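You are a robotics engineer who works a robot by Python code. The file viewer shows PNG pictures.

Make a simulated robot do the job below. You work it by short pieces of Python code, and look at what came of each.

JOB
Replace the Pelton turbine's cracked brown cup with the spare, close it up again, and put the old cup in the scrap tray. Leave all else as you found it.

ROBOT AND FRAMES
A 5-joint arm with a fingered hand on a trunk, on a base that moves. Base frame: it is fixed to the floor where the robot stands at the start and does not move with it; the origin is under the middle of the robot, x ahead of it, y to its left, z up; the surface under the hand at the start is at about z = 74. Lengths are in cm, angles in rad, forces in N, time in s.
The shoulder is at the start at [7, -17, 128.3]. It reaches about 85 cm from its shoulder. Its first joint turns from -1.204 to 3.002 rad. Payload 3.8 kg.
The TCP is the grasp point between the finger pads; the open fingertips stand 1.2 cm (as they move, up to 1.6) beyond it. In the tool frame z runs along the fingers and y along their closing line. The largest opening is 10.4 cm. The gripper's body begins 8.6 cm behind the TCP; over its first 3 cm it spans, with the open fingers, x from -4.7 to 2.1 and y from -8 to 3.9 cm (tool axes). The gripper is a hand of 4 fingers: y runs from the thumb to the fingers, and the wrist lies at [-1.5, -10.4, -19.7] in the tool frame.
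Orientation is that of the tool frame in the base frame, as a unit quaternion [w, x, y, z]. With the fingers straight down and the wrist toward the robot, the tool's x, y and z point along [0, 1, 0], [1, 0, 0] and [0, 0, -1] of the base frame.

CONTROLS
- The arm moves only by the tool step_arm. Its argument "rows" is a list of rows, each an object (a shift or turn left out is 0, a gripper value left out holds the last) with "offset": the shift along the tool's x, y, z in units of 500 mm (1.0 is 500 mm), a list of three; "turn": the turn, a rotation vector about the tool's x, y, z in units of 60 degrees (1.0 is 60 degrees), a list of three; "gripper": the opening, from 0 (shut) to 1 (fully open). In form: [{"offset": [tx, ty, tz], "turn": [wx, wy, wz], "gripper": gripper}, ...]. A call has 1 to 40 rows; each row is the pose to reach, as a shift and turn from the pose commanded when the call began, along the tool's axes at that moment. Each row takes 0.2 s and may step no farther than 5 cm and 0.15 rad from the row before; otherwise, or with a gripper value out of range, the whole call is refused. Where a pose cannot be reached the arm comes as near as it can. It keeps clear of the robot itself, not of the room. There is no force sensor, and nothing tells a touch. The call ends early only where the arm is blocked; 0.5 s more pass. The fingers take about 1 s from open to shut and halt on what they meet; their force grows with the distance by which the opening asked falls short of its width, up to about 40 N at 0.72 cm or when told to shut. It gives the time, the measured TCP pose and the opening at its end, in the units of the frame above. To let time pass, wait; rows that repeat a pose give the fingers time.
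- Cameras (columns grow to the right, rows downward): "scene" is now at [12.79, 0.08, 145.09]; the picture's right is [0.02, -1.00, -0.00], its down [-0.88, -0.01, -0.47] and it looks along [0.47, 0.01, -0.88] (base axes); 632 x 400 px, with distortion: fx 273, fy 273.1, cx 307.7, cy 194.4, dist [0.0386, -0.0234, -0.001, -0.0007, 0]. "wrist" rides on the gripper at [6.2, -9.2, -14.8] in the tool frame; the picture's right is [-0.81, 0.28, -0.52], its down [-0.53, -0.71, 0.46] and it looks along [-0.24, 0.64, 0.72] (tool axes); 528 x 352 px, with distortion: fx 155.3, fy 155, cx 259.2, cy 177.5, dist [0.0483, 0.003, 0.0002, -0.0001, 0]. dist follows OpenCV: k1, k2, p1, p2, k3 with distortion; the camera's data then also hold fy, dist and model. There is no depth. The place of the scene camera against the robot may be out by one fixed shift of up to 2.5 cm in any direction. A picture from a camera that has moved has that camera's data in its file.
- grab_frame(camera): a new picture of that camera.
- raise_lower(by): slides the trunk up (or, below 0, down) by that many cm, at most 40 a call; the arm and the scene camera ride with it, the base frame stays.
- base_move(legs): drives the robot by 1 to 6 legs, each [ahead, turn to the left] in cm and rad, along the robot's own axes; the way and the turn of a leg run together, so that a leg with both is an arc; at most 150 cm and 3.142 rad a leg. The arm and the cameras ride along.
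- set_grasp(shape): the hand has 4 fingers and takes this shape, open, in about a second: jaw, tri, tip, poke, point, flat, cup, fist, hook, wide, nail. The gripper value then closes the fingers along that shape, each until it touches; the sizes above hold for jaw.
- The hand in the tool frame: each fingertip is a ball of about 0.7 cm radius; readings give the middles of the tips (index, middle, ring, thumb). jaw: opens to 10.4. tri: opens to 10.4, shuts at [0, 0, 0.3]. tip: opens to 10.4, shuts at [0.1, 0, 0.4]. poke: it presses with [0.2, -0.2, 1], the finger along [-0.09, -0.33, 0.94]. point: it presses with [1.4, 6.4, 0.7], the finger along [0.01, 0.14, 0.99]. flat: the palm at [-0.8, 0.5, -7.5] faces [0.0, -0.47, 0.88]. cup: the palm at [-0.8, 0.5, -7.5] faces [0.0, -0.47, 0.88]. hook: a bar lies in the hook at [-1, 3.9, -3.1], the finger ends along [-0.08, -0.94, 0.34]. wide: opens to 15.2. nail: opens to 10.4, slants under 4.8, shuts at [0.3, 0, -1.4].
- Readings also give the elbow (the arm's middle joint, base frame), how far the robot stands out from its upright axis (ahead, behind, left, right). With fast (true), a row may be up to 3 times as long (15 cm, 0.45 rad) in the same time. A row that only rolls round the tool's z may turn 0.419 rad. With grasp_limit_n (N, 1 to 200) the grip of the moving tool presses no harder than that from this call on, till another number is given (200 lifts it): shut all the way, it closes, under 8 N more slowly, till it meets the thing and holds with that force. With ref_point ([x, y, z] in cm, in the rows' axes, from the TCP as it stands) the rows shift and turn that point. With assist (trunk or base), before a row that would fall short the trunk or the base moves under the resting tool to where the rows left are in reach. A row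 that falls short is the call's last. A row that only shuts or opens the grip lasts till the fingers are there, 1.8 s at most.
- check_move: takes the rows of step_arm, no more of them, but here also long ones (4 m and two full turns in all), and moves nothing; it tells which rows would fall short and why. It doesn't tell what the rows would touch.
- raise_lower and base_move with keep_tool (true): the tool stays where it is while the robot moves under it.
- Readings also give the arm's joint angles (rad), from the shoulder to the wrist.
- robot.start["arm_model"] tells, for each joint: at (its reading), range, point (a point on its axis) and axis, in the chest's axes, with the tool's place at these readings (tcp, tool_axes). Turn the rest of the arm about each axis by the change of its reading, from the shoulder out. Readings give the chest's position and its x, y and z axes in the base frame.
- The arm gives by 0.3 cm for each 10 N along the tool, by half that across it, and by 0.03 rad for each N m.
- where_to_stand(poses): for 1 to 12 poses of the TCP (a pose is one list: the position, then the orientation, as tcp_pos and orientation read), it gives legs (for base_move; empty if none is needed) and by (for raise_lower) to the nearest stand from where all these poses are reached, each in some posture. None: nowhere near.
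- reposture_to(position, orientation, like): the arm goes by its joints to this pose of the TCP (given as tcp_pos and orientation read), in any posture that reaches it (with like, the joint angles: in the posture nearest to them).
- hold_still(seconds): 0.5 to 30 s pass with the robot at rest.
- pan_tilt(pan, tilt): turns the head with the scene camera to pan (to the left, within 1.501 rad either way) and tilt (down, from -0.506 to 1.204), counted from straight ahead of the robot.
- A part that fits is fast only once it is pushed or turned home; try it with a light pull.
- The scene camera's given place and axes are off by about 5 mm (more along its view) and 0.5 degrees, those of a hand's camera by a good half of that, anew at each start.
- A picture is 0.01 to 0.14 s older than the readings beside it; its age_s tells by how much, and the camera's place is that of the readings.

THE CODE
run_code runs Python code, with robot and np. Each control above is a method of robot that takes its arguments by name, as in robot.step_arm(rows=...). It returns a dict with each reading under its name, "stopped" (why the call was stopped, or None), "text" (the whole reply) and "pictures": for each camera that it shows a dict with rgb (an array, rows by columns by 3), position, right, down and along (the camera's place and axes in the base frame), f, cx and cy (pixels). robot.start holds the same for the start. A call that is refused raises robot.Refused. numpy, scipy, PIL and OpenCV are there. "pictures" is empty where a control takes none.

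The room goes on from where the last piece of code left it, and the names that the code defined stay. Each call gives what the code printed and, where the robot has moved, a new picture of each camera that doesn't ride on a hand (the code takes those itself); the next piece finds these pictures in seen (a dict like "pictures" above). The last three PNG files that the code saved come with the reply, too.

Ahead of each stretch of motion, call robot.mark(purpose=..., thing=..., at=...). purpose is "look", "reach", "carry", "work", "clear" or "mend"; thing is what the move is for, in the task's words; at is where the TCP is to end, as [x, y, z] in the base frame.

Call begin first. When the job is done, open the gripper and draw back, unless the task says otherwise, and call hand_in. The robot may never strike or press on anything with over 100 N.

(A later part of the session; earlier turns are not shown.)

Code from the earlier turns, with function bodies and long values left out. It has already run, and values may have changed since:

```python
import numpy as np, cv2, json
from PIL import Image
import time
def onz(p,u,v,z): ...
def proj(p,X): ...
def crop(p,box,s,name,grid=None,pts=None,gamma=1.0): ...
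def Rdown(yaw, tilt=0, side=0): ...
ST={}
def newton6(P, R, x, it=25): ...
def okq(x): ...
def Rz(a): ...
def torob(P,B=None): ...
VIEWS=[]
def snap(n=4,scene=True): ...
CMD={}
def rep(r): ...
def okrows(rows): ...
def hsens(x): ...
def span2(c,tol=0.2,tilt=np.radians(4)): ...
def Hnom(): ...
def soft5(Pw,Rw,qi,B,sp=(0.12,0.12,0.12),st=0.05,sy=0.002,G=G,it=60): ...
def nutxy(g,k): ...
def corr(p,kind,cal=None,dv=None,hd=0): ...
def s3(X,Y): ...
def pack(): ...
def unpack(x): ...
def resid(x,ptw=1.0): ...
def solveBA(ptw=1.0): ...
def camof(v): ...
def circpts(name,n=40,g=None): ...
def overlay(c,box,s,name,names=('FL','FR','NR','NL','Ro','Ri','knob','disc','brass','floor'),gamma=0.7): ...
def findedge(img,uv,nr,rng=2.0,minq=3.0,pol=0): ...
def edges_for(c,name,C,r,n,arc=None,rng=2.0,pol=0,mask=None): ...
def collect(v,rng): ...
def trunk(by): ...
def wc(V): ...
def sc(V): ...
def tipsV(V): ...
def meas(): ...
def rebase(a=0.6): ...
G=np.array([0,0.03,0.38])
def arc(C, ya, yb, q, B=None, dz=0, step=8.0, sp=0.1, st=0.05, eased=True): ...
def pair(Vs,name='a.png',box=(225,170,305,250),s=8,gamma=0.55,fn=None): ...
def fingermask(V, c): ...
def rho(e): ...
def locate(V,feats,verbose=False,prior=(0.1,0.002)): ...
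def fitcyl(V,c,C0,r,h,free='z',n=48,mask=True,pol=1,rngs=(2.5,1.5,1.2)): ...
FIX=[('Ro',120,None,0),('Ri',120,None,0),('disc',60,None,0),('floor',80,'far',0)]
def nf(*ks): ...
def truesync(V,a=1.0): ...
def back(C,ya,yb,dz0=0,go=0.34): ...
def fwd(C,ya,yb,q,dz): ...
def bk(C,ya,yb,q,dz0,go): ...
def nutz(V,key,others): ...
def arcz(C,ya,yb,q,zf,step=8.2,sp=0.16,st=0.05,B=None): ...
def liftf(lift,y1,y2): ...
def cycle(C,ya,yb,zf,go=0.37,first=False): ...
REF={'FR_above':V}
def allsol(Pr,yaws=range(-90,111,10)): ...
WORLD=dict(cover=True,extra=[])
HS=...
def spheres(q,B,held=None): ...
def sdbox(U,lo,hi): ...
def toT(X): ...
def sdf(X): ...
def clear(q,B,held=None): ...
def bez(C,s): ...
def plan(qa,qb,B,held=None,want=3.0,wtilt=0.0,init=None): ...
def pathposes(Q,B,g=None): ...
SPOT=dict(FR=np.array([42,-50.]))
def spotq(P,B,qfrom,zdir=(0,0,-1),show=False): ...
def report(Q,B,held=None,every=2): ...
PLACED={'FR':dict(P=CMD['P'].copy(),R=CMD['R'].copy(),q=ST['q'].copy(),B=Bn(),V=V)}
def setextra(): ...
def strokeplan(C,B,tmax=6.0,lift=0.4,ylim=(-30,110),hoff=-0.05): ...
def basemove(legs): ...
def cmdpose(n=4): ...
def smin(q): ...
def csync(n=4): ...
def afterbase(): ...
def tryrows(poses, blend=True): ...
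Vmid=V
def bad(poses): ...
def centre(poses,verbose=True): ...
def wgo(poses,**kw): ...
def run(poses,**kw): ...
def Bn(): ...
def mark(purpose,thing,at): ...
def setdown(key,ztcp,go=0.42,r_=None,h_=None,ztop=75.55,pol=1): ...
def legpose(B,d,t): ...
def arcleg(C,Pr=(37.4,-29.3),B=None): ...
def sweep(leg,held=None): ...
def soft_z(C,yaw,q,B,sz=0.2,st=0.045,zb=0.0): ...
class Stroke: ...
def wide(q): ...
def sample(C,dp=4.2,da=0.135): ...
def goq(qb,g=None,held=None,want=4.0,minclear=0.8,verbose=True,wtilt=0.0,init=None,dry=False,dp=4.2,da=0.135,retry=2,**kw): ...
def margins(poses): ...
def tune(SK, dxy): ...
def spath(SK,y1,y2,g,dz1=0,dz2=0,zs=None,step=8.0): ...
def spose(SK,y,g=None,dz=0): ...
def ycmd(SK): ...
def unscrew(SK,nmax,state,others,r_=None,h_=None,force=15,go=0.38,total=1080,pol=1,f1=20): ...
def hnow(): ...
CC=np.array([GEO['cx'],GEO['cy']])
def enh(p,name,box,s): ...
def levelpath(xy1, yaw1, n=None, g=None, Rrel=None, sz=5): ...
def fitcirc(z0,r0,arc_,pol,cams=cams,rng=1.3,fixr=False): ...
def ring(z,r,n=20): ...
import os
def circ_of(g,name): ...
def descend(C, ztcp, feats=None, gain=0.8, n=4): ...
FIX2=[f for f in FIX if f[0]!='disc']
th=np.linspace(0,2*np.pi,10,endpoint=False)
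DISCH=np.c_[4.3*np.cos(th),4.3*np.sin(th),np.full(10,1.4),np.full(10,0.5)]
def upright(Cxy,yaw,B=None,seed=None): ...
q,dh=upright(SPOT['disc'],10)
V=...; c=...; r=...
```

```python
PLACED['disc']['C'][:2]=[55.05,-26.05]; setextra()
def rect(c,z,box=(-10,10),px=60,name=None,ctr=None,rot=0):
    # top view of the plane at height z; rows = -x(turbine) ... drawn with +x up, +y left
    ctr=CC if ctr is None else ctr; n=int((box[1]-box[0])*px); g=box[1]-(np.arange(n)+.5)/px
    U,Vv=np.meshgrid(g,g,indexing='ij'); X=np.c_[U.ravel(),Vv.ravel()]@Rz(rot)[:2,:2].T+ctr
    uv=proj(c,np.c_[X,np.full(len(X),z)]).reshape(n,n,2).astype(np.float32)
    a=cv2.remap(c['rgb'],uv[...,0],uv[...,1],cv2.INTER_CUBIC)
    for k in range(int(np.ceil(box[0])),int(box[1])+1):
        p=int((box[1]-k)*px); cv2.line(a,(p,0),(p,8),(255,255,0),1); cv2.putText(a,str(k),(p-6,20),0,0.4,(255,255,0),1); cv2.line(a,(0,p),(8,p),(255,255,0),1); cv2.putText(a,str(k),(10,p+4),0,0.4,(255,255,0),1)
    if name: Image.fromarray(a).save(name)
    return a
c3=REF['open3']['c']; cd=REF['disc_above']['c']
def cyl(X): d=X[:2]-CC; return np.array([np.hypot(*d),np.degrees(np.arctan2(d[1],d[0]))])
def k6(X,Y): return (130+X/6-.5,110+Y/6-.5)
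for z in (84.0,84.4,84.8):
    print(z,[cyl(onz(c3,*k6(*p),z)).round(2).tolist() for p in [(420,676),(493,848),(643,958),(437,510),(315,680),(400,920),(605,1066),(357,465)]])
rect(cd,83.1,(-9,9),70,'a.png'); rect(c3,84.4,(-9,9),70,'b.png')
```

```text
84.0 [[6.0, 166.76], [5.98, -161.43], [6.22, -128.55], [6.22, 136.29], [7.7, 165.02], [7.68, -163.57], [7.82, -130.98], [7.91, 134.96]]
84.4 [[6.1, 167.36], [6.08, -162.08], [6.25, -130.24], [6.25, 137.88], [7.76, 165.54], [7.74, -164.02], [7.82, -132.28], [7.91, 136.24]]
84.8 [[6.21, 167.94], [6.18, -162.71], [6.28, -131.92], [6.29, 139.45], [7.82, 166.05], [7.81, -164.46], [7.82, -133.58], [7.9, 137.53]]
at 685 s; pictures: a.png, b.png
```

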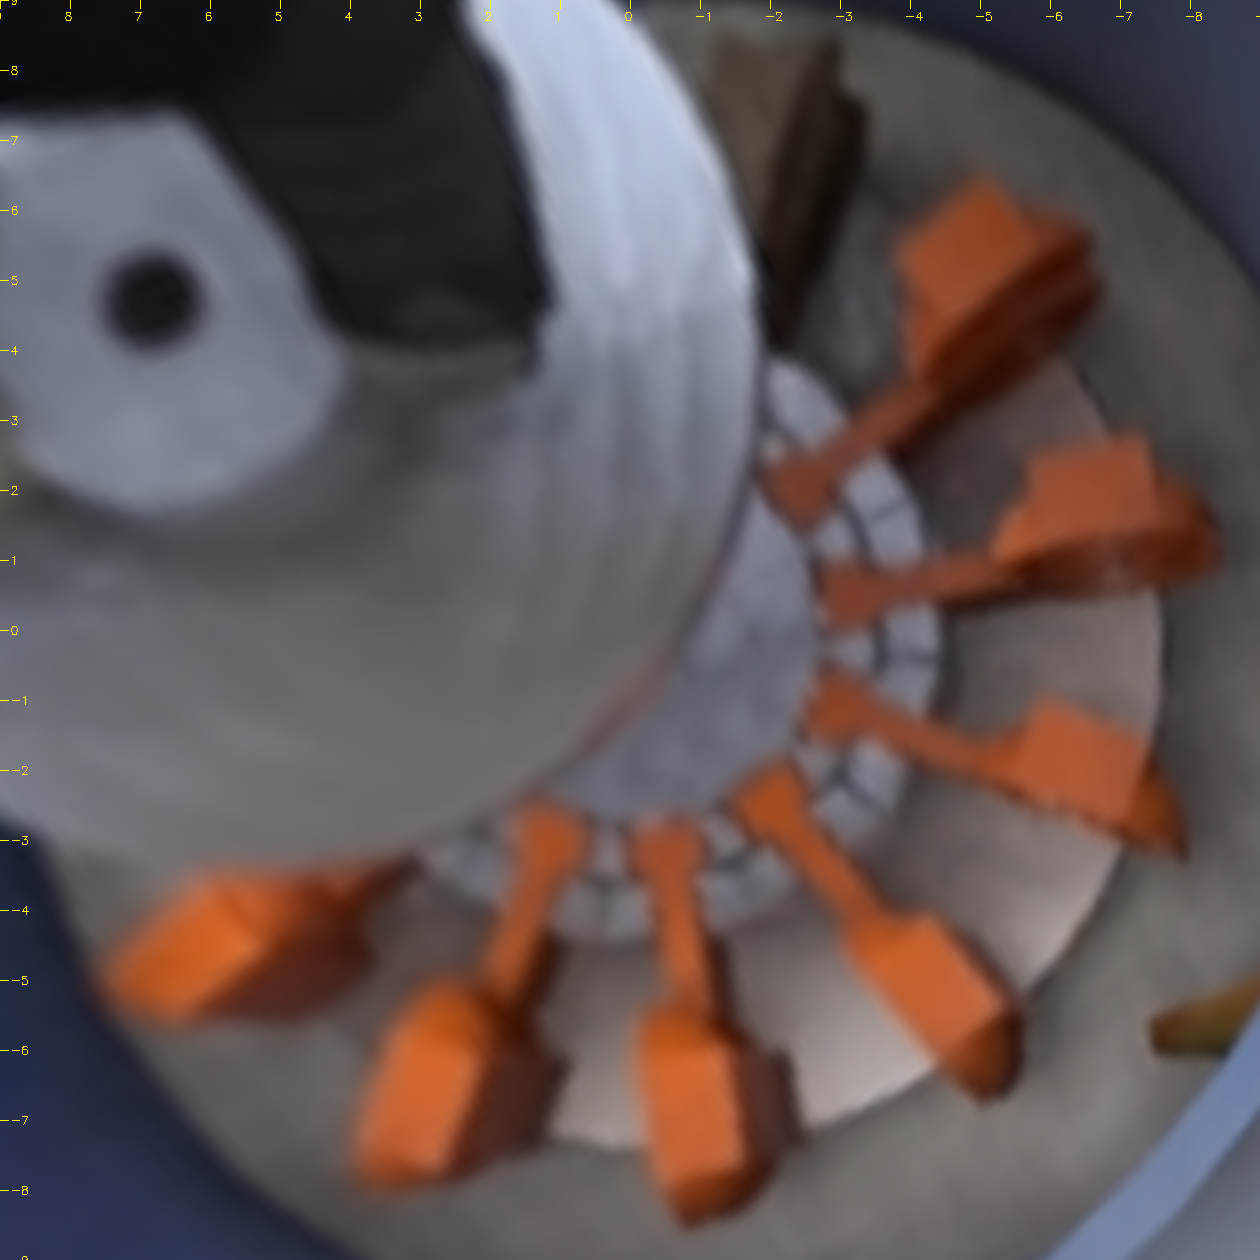

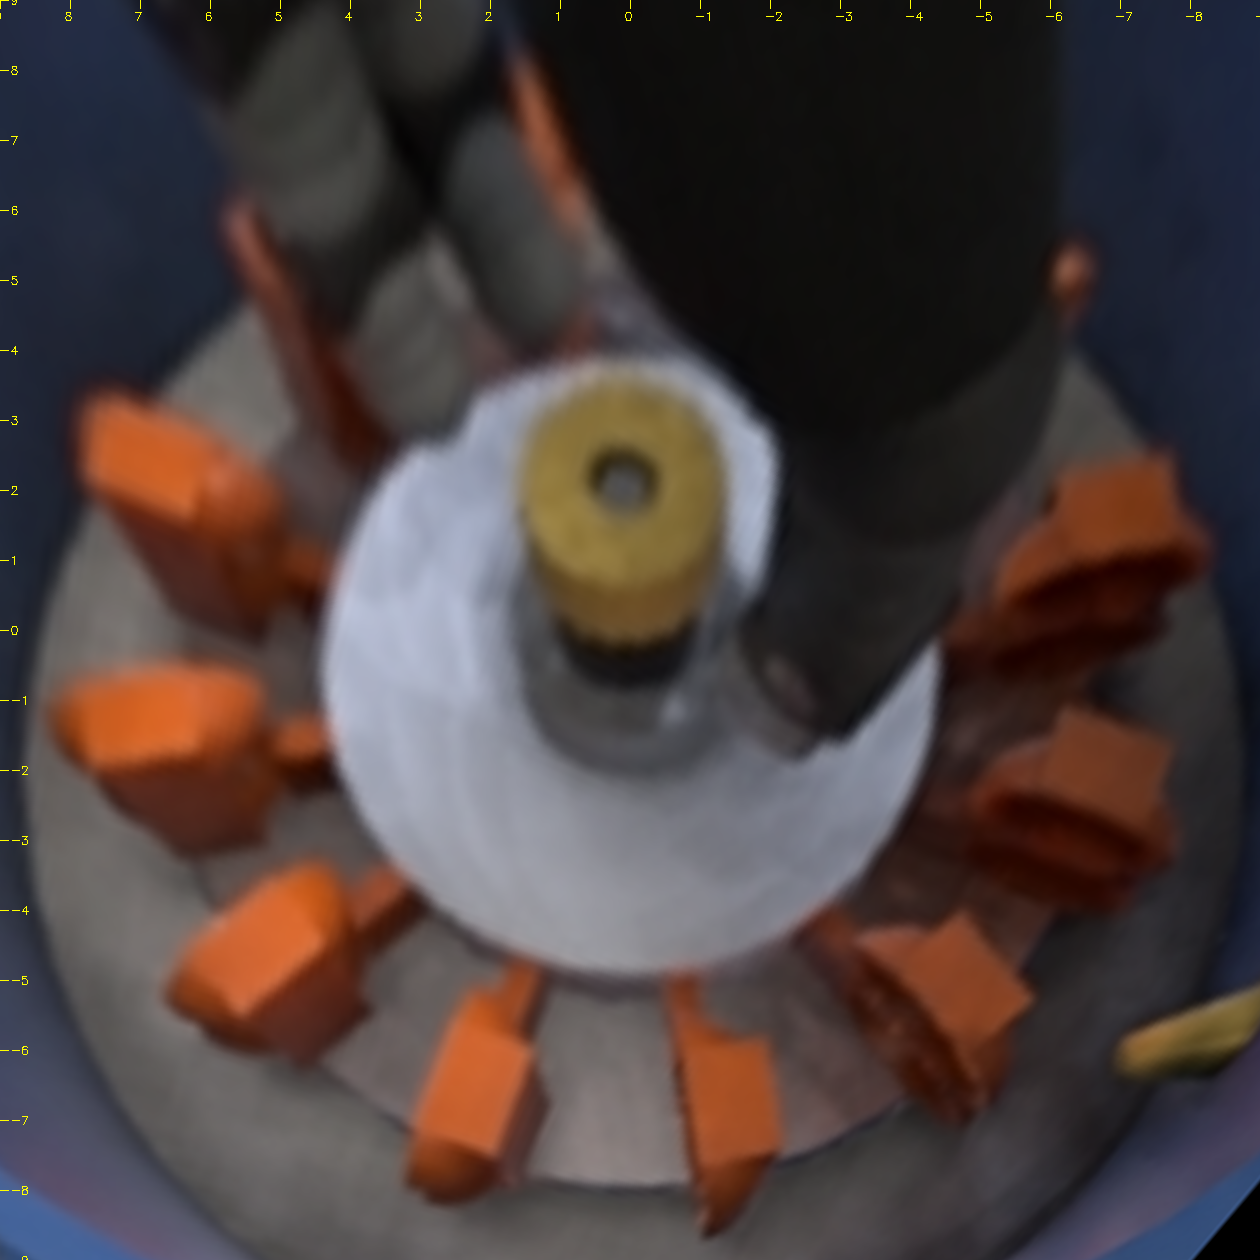

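```python
CP=dict(th0=9.5,r0=2.75,r1=3.55,wr=0.48,ws=0.25,zs=83.1,zb=81.9,b0=6.1,b1=7.75,t0=0.1,t1=0.85,zt=84.5,ec=6.9,ea=1.65,et=-0.3,eb=0.95,ez=0.7)
def boxv(r0,r1,t0,t1,z0,z1): return np.array([[r,t,z] for r in (r0,r1) for t in (t0,t1) for z in (z0,z1)])
_u=np.linspace(0,2*np.pi,20,endpoint=False)
_HE=np.vstack([np.c_[np.cos(_u)*np.cos(a),np.full(20,np.sin(a)),np.sin(_u)*np.cos(a)] for a in (0,0.4,0.8,1.2)]+[[[0,1,0]]])
def cupparts(p):
    zm=(p['zb']+p['zt'])/2; hh=(p['zt']-p['zb'])/2-p['ez']
    return [boxv(p['r0'],p['r1'],-p['wr'],p['wr'],p['zb'],p['zs']),boxv(p['r1'],p['ec']-p['ea']+0.5,-p['ws'],p['ws'],p['zb'],p['zs']),boxv(p['b0'],p['b1'],p['t0'],p['t1'],p['zb'],p['zt'])]+[_HE*[p['ea'],p['eb'],p['ez']]+[p['ec'],p['et'],zm+s*hh] for s in (-1,1)]
def raster(c,parts,box,ss=6,blur=0.75):
    x0,y0,x1,y1=box; M=np.zeros(((y1-y0)*ss,(x1-x0)*ss),np.uint8)
    for X in parts:
        uv=(proj(c,X)-[x0,y0]+0.5)*ss-0.5
        if not np.isfinite(uv).all() or np.abs(uv).max()>2e4: continue
        h=cv2.convexHull(np.round(uv*16).astype(np.int32)); cv2.fillConvexPoly(M,h,255,cv2.LINE_8,4)
    A=cv2.resize(M.astype(np.float32)/255,(x1-x0,y1-y0),interpolation=cv2.INTER_AREA)
    return cv2.GaussianBlur(A,(0,0),blur) if blur else A
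def orange(c,box,lo=0.06,hi=0.42):
    x0,y0,x1,y1=box; a=c['rgb'][y0:y1,x0:x1].astype(float); s=(a[...,0]-0.5*(a[...,1]+a[...,2]))/(a[...,0]+8)
    return np.clip((s-lo)/(hi-lo),0,1)
def place(parts,ang,ctr=None):
    ctr=CC if ctr is None else ctr; R=Rz(np.radians(ang)); return [X@R.T+np.r_[ctr,0] for X in parts]
def handmask(V,box):
    x0,y0,x1,y1=box; xx,yy=np.meshgrid(np.arange(x0,x1),np.arange(y0,y1)); return fingermask(V,V['c'])(np.c_[xx.ravel(),yy.ravel()].astype(float)).reshape(xx.shape)
def discpart(z1,z0=None,r=4.59,c=None):
    c=CC if c is None else c; return [np.vstack([np.c_[c[0]+r*np.cos(np.linspace(0,6.283,48)),c[1]+r*np.sin(np.linspace(0,6.283,48)),np.full(48,z)] for z in (z1,z1-0.4)])]
FV=[]
for key in ('open1','open2','open3','disc_above'):
    V=REF[key]; c=V['c']; uv=proj(c,ring(83,9.3,40)); box=(int(uv[:,0].min())-2,int(uv[:,1].min())-2,int(uv[:,0].max())+2,min(350,int(uv[:,1].max())+2))
    W=handmask(V,box).astype(float)
    if key=='disc_above': W*=raster(c,discpart(83.5+9.0,r=4.9),box)<0.02; W*=raster(c,[ring(83.1,4.4,40),ring(81.9,4.4,40)],box)<2
    else: W*=raster(c,discpart(83.5,r=4.75),box)<0.02
    W*=raster(c,[np.vstack(place(cupparts(CP),-20.5))],box,blur=2)<0.05
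    FV.append((c,box,orange(c,box),W,key))
def allcups(p,skip=(11,)): 
    P=cupparts(p); return sum([place(P,p['th0']+30*k) for k in range(12) if k not in skip],[])
KEYS=list(CP)
def cres(x):
    p=dict(zip(KEYS,x)); out=[]
    for c,box,O,W,key in FV:
        parts=allcups(p)
        if key=='disc_above':   # below the hub's top the roots are hidden
            P=cupparts(p); P[0][::2,2]=p['zs']-0.01; P.append(P[1].copy()); P[1][::2,2]=p['zs']-0.01; P[-1][:4,0]=4.4
            parts=sum([place(P,p['th0']+30*k) for k in range(11)],[])
        out.append(((raster(c,parts,box)-O)*W).ravel())
    return np.r_[np.concatenate(out),(x-np.array(list(CP.values())))*1.0]
def gn(f,x,h,it=8,lam=1e-3):
    x=np.array(x,float); r=f(x)
    for i in range(it):
        Jm=np.array([(f(x+h[k]*np.eye(len(x))[k])-f(x-h[k]*np.eye(len(x))[k]))/2 for k in range(len(x))]).T
        H=Jm.T@Jm; d=-np.linalg.solve(H+lam*np.diag(np.diag(H))+1e-9*np.eye(len(x)),Jm.T@r)*h
        for a in (1.5,1,0.5,0.2):
            rn=f(x+a*d)
            if rn@rn<r@r: x=x+a*d; r=rn; break
        else: break
    return x,r@r
t0=time.time(); x,cost=gn(cres,list(CP.values()),np.array([0.3]+[0.04]*(len(KEYS)-1)),6); CPF=dict(zip(KEYS,x.round(3))); print({k:float(v) for k,v in CPF.items()},cost,time.time()-t0)
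def outline(c,parts,box,s,name=None,gamma=0.8):
    crop(c,box,s,'_t.png',10,gamma=gamma); a=np.array(Image.open('_t.png')); os.remove('_t.png'); x0,y0,x1,y1=box; M=np.zeros(a.shape[:2],np.uint8)
    for X in parts: cv2.fillConvexPoly(M,cv2.convexHull(np.round(((proj(c,X)-[x0,y0]+.5)*s-.5)*16).astype(np.int32)),255,cv2.LINE_8,4)
    cv2.drawContours(a,cv2.findContours(M,cv2.RETR_LIST,cv2.CHAIN_APPROX_NONE)[0],-1,(0,255,0),1)
    if name: Image.fromarray(a).save(name)
    return a
outline(c3,allcups(CPF,()),(165,150,305,300),8,'a.png'); outline(cd,allcups(CPF,()),(160,170,275,300),9,'b.png');
```

```text
{'th0': 9.398, 'r0': 2.804, 'r1': 3.658, 'wr': 0.568, 'ws': 0.301, 'zs': 83.304, 'zb': 81.613, 'b0': 6.101, 'b1': 7.764, 't0': 0.264, 't1': 0.913, 'zt': 85.179, 'ec': 6.889, 'ea': 1.656, 'et': -0.342, 'eb': 1.431, 'ez': 1.052} 662.4700158972131 14.390814065933228
at 685 s; pictures: a.png, b.png
```

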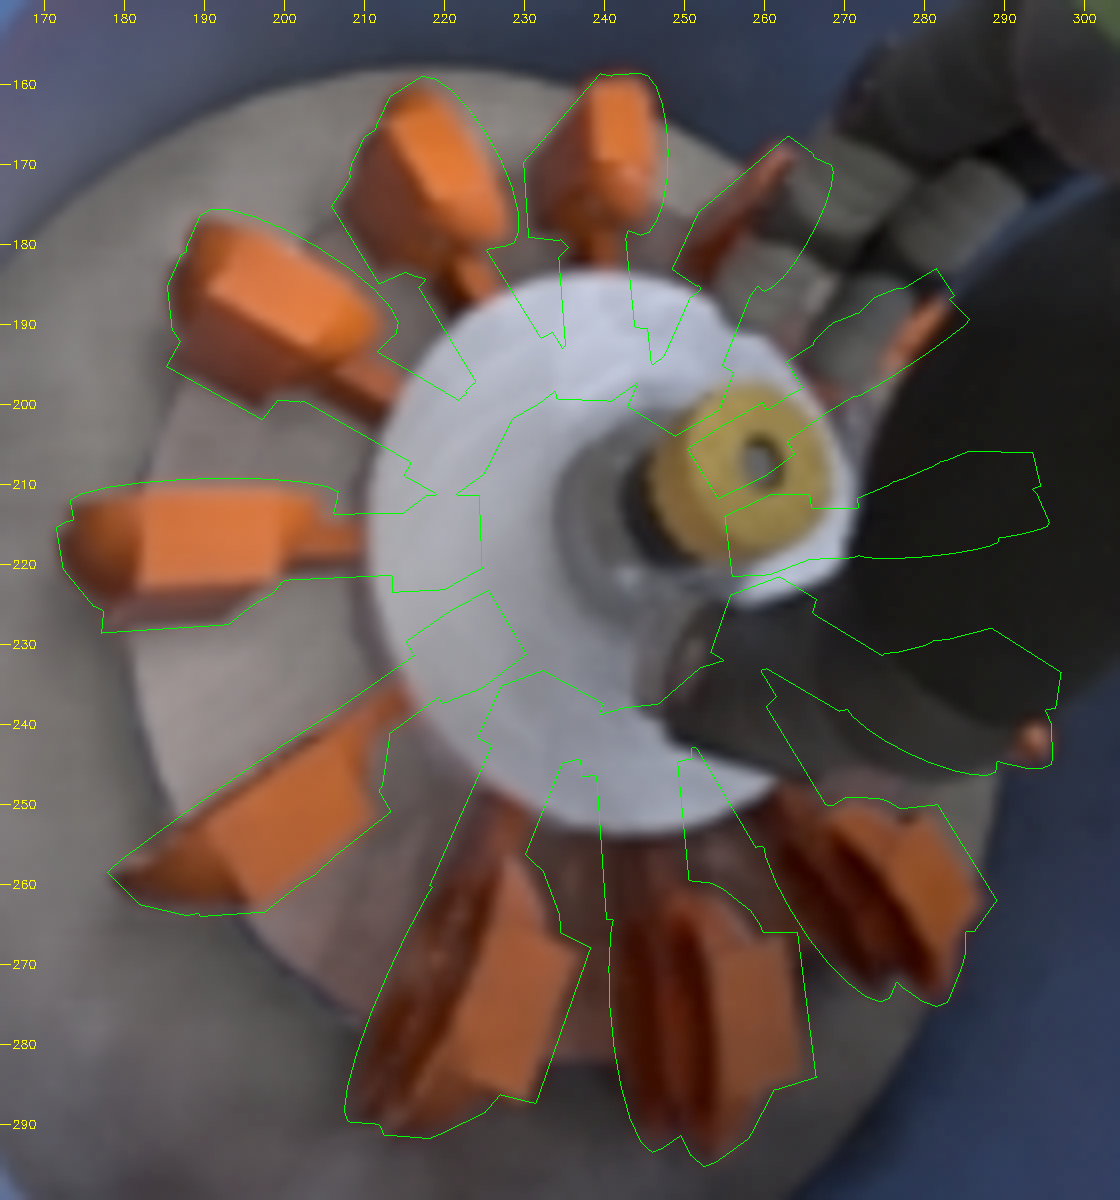

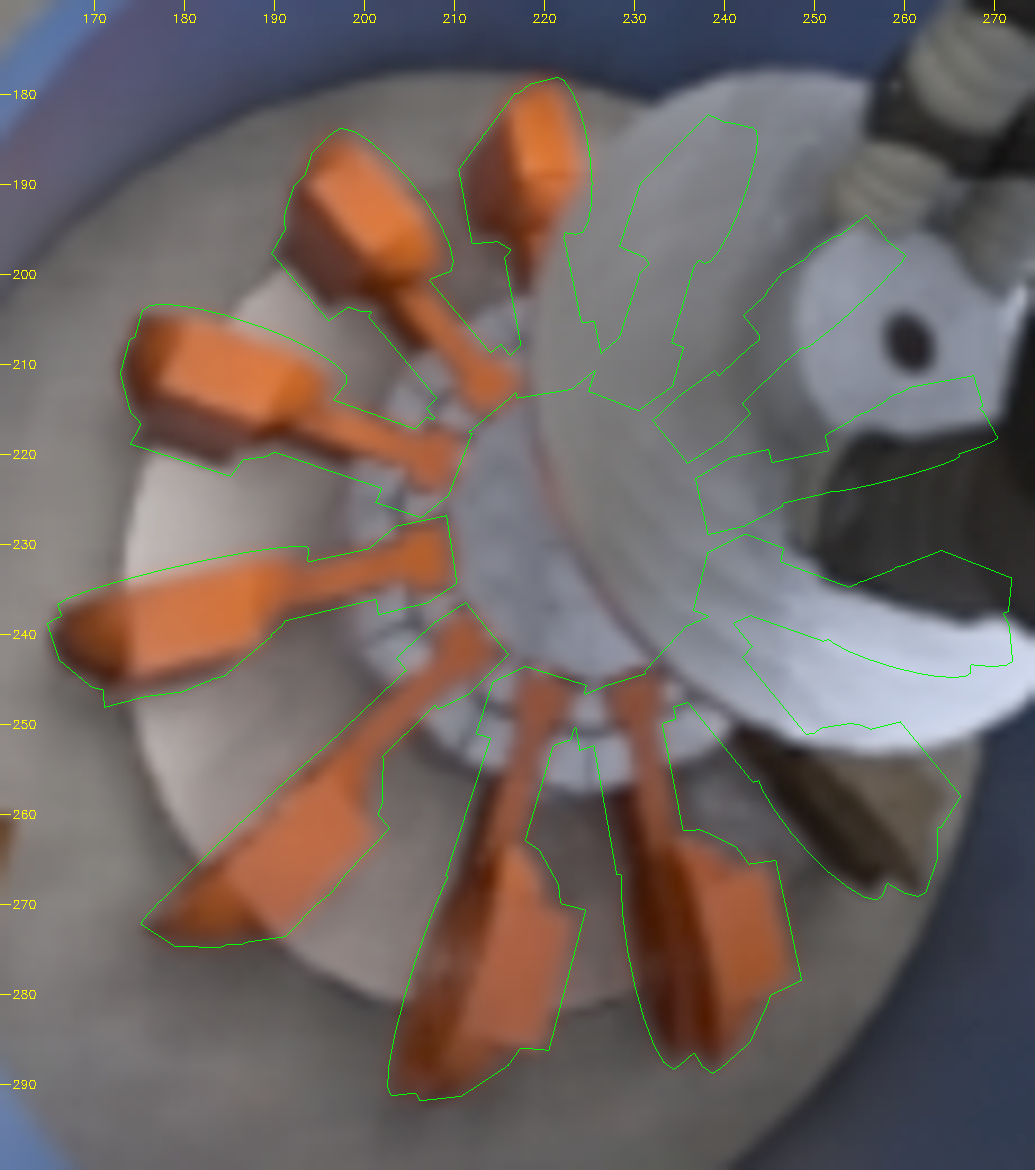

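```python
import inspect, time
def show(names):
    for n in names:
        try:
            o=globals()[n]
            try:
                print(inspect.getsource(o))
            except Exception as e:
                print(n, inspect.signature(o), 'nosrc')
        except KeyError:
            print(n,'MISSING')
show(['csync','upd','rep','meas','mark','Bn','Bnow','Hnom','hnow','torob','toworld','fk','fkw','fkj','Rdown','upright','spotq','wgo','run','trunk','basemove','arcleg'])
```

```text
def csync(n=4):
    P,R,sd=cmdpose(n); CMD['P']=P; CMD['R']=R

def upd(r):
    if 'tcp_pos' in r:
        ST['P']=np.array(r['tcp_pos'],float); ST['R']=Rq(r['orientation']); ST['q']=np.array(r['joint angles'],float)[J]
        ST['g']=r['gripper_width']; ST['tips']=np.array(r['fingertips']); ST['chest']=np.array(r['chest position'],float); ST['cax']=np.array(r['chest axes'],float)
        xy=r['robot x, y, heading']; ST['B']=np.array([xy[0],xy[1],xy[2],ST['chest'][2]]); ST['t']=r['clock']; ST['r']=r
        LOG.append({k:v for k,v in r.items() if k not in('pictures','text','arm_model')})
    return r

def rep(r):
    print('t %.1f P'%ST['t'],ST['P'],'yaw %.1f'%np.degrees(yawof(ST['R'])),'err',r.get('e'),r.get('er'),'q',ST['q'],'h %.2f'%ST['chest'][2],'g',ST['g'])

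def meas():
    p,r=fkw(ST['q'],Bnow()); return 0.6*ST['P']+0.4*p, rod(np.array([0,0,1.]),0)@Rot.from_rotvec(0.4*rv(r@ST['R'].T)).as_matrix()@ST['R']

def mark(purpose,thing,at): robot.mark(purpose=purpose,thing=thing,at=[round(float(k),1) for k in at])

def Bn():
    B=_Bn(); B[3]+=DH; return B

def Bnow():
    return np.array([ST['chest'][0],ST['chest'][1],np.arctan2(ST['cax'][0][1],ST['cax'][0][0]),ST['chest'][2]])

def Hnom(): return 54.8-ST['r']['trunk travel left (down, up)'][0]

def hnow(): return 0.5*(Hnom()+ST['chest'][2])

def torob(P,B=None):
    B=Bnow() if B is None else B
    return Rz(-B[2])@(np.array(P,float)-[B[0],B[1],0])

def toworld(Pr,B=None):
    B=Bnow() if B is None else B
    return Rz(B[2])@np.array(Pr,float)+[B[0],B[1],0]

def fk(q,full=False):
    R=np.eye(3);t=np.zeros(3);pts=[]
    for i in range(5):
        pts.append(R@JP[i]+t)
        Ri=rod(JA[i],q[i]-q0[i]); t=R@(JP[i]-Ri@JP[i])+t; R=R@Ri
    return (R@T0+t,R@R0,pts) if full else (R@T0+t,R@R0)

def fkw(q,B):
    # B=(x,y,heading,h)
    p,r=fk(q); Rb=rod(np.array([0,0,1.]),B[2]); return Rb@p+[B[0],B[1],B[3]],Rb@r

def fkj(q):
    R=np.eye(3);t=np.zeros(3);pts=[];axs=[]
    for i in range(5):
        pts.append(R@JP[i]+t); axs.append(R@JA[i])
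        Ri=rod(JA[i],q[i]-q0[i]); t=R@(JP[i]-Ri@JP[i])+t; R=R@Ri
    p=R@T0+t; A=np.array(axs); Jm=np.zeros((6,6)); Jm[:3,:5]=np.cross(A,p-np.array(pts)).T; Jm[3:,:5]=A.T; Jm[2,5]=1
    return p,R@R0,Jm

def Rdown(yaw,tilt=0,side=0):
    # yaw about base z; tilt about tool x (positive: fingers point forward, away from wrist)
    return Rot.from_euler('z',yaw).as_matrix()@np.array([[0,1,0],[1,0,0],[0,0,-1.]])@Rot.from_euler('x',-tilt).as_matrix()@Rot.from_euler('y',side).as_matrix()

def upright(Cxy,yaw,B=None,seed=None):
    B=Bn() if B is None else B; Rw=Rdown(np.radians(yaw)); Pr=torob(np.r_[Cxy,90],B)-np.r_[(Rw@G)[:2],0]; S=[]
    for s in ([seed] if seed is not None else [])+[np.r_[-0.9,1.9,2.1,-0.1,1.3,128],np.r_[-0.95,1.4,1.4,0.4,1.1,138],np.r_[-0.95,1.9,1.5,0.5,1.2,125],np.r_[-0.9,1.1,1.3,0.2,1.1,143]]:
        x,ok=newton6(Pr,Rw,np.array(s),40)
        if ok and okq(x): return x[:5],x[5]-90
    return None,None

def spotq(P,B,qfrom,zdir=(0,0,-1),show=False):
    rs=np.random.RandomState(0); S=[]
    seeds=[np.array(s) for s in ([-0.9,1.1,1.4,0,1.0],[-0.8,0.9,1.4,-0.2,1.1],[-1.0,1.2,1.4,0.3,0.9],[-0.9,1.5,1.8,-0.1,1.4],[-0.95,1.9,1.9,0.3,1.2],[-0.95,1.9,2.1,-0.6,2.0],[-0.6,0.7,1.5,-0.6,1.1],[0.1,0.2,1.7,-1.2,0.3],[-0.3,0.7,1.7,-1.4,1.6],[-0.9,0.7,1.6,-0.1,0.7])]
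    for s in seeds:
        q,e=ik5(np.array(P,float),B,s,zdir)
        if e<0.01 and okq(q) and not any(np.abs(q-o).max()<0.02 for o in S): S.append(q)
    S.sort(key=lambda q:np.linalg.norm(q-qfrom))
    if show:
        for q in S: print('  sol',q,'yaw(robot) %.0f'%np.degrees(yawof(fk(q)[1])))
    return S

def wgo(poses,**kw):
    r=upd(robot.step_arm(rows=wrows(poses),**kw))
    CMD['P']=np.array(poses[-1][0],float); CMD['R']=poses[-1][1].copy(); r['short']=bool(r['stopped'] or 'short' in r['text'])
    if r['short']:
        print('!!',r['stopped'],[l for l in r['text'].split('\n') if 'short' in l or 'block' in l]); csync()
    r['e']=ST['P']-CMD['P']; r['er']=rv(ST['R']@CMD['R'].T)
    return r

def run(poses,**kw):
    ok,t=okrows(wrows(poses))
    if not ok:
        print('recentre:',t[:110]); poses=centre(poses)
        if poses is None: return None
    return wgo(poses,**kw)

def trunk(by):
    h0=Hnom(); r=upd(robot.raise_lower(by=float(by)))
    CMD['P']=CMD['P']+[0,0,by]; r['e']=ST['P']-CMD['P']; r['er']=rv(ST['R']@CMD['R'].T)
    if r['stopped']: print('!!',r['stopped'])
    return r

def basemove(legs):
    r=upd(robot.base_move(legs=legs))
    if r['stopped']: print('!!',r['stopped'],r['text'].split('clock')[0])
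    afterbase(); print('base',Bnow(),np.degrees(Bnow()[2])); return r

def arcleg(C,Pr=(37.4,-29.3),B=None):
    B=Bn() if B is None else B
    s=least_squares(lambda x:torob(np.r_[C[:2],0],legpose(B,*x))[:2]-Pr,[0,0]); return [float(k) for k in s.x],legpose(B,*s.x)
at 685 s; pictures: none, as the robot has not moved
```

```python
V=snap(4)
Image.fromarray(V['s']['rgb']).resize((1264,800),Image.BICUBIC).save('a.png')
Image.fromarray(V['w']['rgb']).resize((1056,704),Image.BICUBIC).save('b.png')
Image.fromarray(REF['disc_above']['w']['rgb']).resize((1056,704),Image.BICUBIC).save('c.png')
print(ST['r']['text'])
```

```text
clock: 684.6
tcp_pos: [54.94, -26.02, 75.64]
orientation: [0.001, 0.243, 0.97, -0.002]
gripper_width: 5.68
shape: tri
fingertips: [[0.92, 3.64, 0.39], [-0.89, 3.61, 0.38], [-2.55, -0.7, -5.61], [-0.02, -3.72, 0.26]]
joint angles: [-0.958, 1.353, 0.0, 1.393, 0.0, 0.283, 1.208]
elbow: [36.54, -42.37, 118.73]
joints allow a turn about the tool's z of: [0.0, 0.0]
trunk travel left (down, up): [-70.7, 23.3]
robot x, y, heading: [-4.72, -13.45, 0.903]
stands out: [34.0, 27.2, 30.9, 62.6]
chest position: [-4.63, -13.59, 125.66]
chest axes: [[0.6173, 0.7867, 0.0], [-0.7867, 0.6173, 0.0003], [0.0002, -0.0002, 1.0]]
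head pan, tilt: [-0.651, 1.0]
at 685 s; pictures: a.png, b.png, c.png
```

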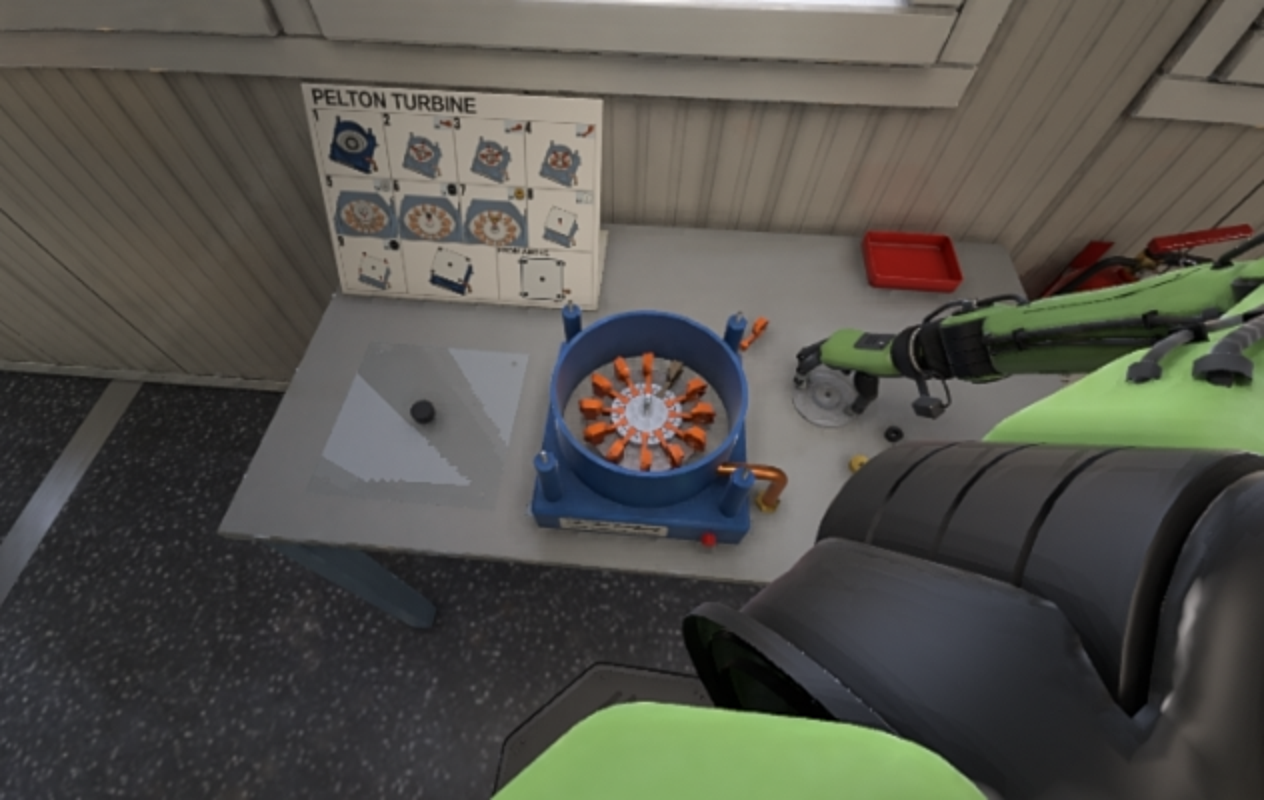

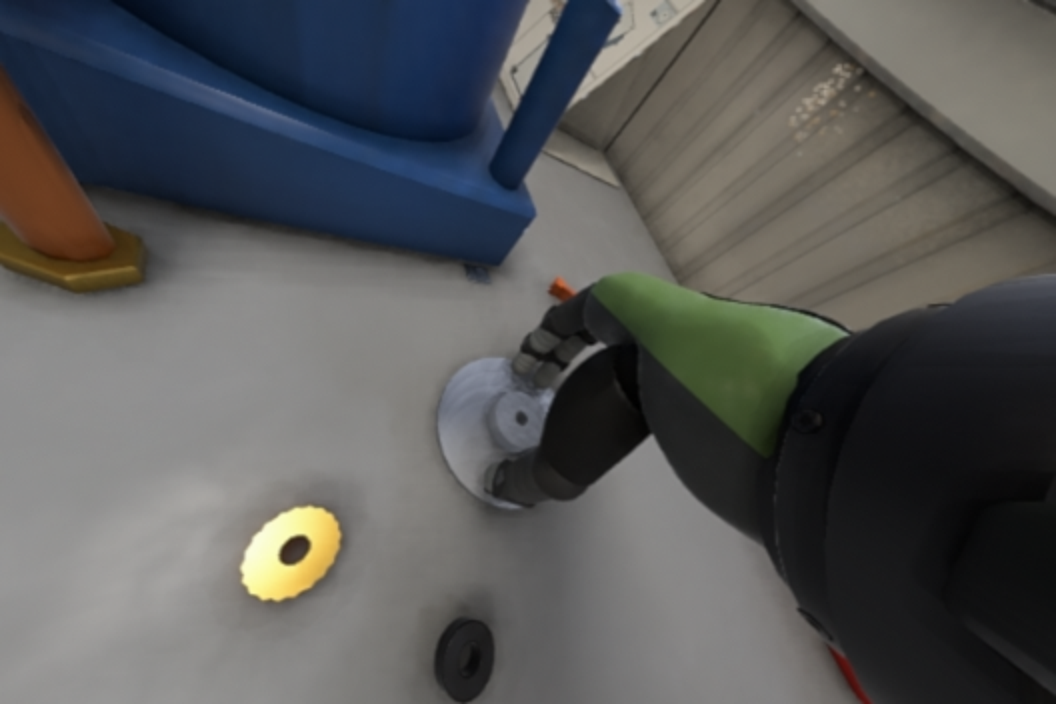

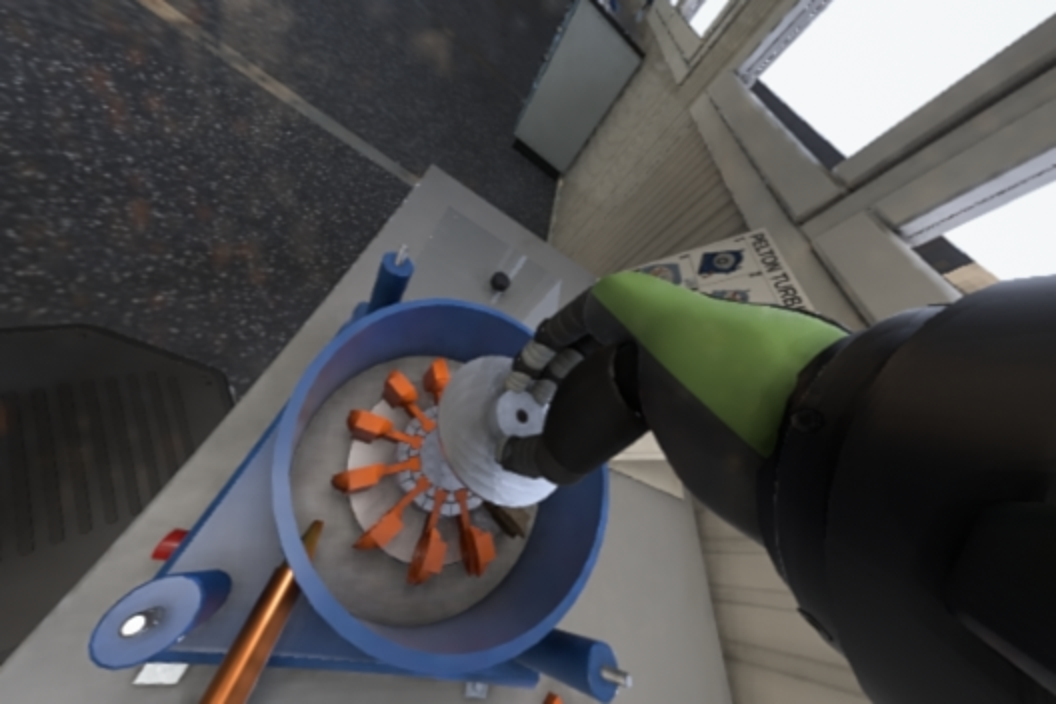

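```python
Vn=V
crop(wc(REF['disc_above']),(155,165,285,305),8,'a.png',10,gamma=0.7)
crop(sc(Vn),(270,150,400,250),9,'b.png',10,gamma=0.7)
T=[]
for k,Vv in (('Vmid',Vmid),('FR',REF['FR_above']),('V0',VIEWS[0])):
    c=wc(Vv); u=proj(c,[63.6,-14.7,75.5])[0]; print(k,u,c['position'])
    x,y=int(u[0]),int(u[1]); crop(c,(x-25,y-25,x+25,y+25),10,'_t.png',10,gamma=0.8); T.append(np.array(Image.open('_t.png')))
os.remove('_t.png'); Image.fromarray(np.hstack(T)).save('c.png')
```

```text
Vmid [238.154 275.164] [ 53.757  -7.732 102.571]
FR [245.716 263.568] [ 45.26  -18.384 109.505]
V0 [248.59  269.154] [ 45.805 -19.256 109.998]
at 685 s; pictures: a.png, b.png, c.png
```

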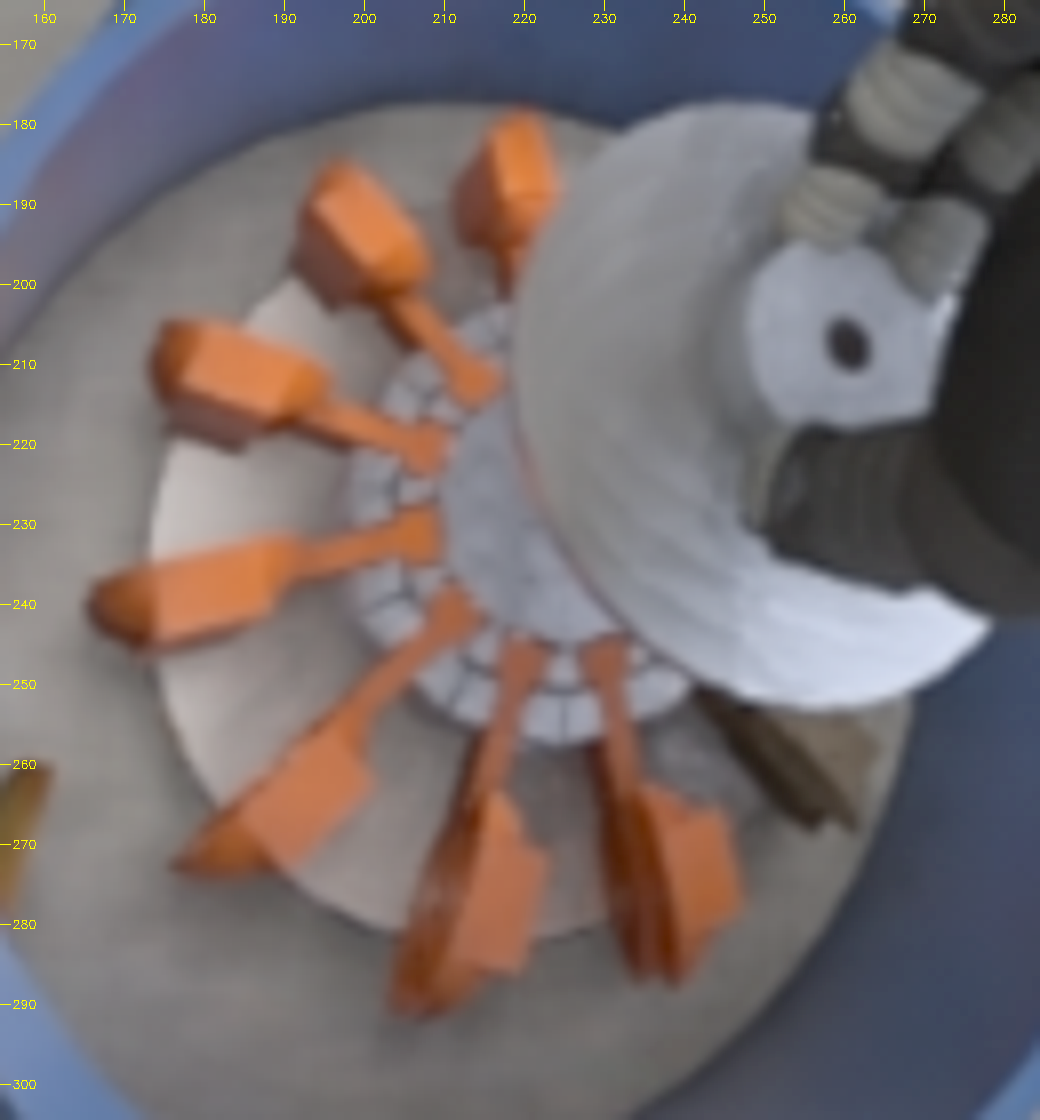

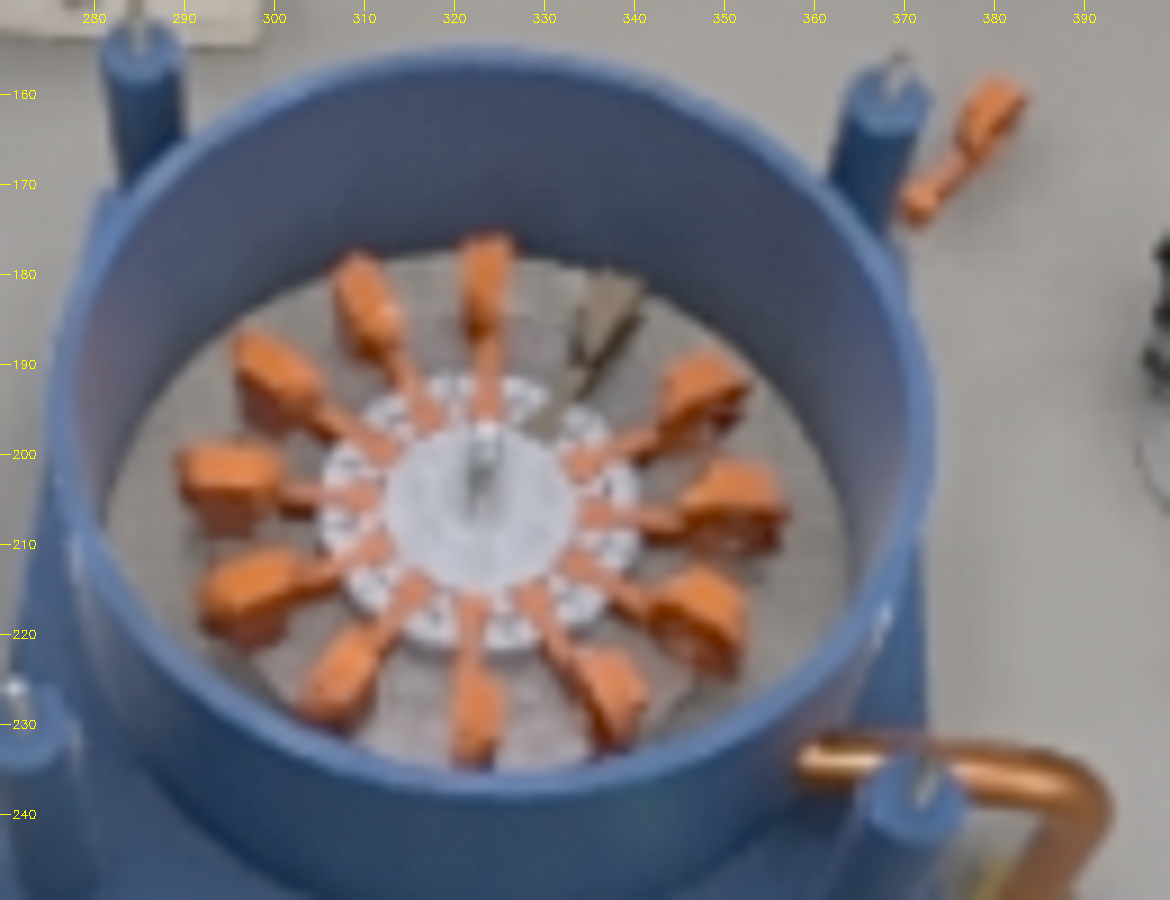

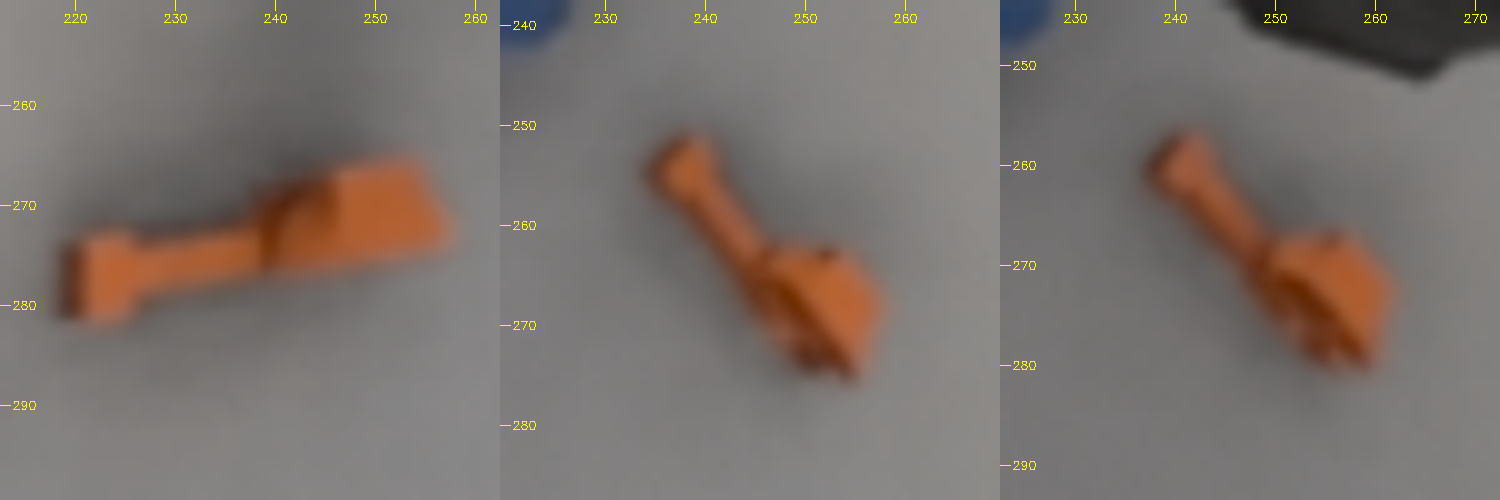

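```python
for i,Vv in enumerate(VIEWS):
    if Vv.get('s') is not None:
        c=sc(Vv); d=Vv['P']-c['position']; dist=np.linalg.norm(d); dt=Vv['R'].T@d/dist
        print(i,Vv['P'].round(1),'g',Vv.get('g'),'dist %.0f'%dist,'view dir in tool',dt.round(2),'px',proj(c,Vv['P'])[0].round(0), Vv['tips'][2])
print(len(VIEWS)); print(HS)
```

```text
0 [ 53.5 -11.2  95.4] g 5.2 dist 69 view dir in tool [-0.6  -0.1   0.79] px [343. 173.] [-2.51 -0.71 -5.57]
1 [ 53.5 -11.   95. ] g 5.14 dist 69 view dir in tool [-0.61 -0.05  0.79] px [341. 174.] [-2.51 -0.71 -5.57]
2 [ 53.4 -11.   94.1] g 4.68 dist 70 view dir in tool [-0.3   0.53  0.8 ] px [341. 177.] [-2.51 -0.71 -5.57]
3 [ 53.4 -11.   91.1] g 4.68 dist 70 view dir in tool [-0.3   0.53  0.8 ] px [341. 177.] [-2.51 -0.71 -5.57]
23 [ 53.5 -10.9  94.8] g 1.58 dist 70 view dir in tool [-0.55 -0.06  0.83] px [341. 175.] [-2.53 -0.5  -6.5 ]
24 [ 42.  -50.2  77.4] g 1.61 dist 94 view dir in tool [-0.61  0.15  0.78] px [476. 231.] [-2.53 -0.5  -6.5 ]
27 [64.8 -7.7 87.9] g 4.26 dist 83 view dir in tool [-0.51  0.43  0.74] px [399. 171.] [-2.51 -0.75 -5.54]
28 [50.   9.6 95.4] g 4.26 dist 67 view dir in tool [-0.26  0.5   0.83] px [332. 185.] [-2.51 -0.75 -5.54]
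47 [29.2  6.1 96. ] g 4.48 dist 64 view dir in tool [-0.26  0.49  0.83] px [325. 196.] [-2.46 -0.68 -5.51]
62 [ 32.9 -14.4  95. ] g 4.33 dist 64 view dir in tool [-0.26  0.49  0.83] px [324. 195.] [-2.44 -0.75 -5.63]
79 [41.6 -2.5 95.5] g 5.03 dist 64 view dir in tool [-0.54 -0.09  0.84] px [325. 194.] [-2.55 -0.68 -5.52]
81 [41.4 -2.4 91.7] g 2.38 dist 64 view dir in tool [-0.54 -0.09  0.84] px [325. 195.] [-2.51 -0.77 -6.08]
82 [41.5 -2.3 95.4] g 2.27 dist 64 view dir in tool [-0.54 -0.08  0.84] px [324. 194.] [-2.5  -0.52 -6.63]
83 [37.8 28.5 95.4] g 2.26 dist 64 view dir in tool [-0.52  0.15  0.84] px [325. 195.] [-2.5  -0.52 -6.63]
84 [37.7 28.6 76.4] g 2.28 dist 64 view dir in tool [-0.52  0.16  0.84] px [324. 195.] [-2.5  -0.52 -6.63]
85 [37.7 28.5 76.3] g 5.19 dist 64 view dir in tool [-0.52  0.16  0.84] px [325. 195.] [-2.52 -0.76 -5.6 ]
86 [41.4 -2.2 93.6] g 5.19 dist 64 view dir in tool [-0.52  0.15  0.84] px [325. 195.] [-2.52 -0.66 -5.54]
118 [41.5 -2.4 86.9] g 2.46 dist 65 view dir in tool [-0.54  0.05  0.84] px [326. 196.] [-2.64 -0.39 -6.46]
119 [41.4 -2.4 93.8] g 2.46 dist 65 view dir in tool [-0.53  0.05  0.85] px [325. 197.] [-2.64 -0.39 -6.46]
121 [ 54.9 -26.   75.6] g 5.68 dist 84 view dir in tool [-0.61  0.07  0.79] px [414. 197.] [-2.55 -0.7  -5.61]
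122 [ 54.9 -26.   75.6] g 5.68 dist 84 view dir in tool [-0.61  0.07  0.79] px [414. 197.] [-2.55 -0.7  -5.61]
123
[[  0.85   2.4    0.3    0.9 ]
 [ -0.85   2.4    0.3    0.9 ]
 [  0.    -2.5    0.3    0.95]
 [  0.9    3.6   -2.8    1.3 ]
 [ -1.     3.6   -2.8    1.3 ]
 [ -0.5    3.3   -6.     2.  ]
 [  0.    -3.6   -2.8    1.5 ]
 [  0.    -4.6   -6.2    2.3 ]
 [ -2.6    1.    -5.2    1.9 ]
 [ -1.2   -0.5  -10.     4.  ]
 [ -1.3   -5.   -13.     4.3 ]
 [ -1.5  -10.4  -19.7    5.  ]
 [  6.3   -9.2  -15.     3.5 ]
 [  2.5   -9.5  -17.     3.  ]]
at 685 s; pictures: none, as the robot has not moved
```

```python
T=[]
for i in (0,23,82,86):
    Vv=VIEWS[i]; c=sc(Vv); u=proj(c,Vv['P']+Vv['R']@[0,0,-4])[0]; x,y=int(u[0]),int(u[1])
    crop(c,(x-40,y-35,x+40,y+35),9,'_t.png',10,pts=proj(c,tipsV(Vv)),gamma=0.55); T.append(np.array(Image.open('_t.png')))
os.remove('_t.png'); Image.fromarray(np.vstack([np.hstack(T[:2]),np.hstack(T[2:])])).save('a.png')
T=[]
for i in (0,23,82,86):
    Vv=VIEWS[i]; c=wc(Vv)
    crop(c,(240,130,340,270),4,'_t.png',10,pts=proj(c,tipsV(Vv)),gamma=0.5); T.append(np.array(Image.open('_t.png')))
os.remove('_t.png'); Image.fromarray(np.hstack(T)).save('b.png')
for i in (0,23,82,86): print(VIEWS[i]['tips'])
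print(robot.start.keys())
```

```text
[[ 0.85  3.24  0.38]
 [-0.94  3.29  0.44]
 [-2.51 -0.71 -5.57]
 [ 0.02 -3.39  0.35]]
[[ 0.9   1.43  0.41]
 [-0.88  1.4   0.5 ]
 [-2.53 -0.5  -6.5 ]
 [ 0.02 -1.71  0.34]]
[[ 0.88  1.86  0.34]
 [-0.96  1.94  0.45]
 [-2.5  -0.52 -6.63]
 [ 0.06 -1.96  0.34]]
[[ 0.94  3.35  0.39]
 [-0.92  3.32  0.41]
 [-2.52 -0.66 -5.54]
 [ 0.01 -3.4   0.37]]
dict_keys(['stopped', 'text', 'clock', 'tcp_pos', 'orientation', 'gripper_width', 'shape', 'fingertips', 'joint angles', 'elbow', 'trunk travel left (down, up)', 'robot x, y, heading', 'stands out', 'chest position', 'chest axes', 'head pan, tilt', 'pictures', 'arm_model'])
at 685 s; pictures: a.png, b.png
```

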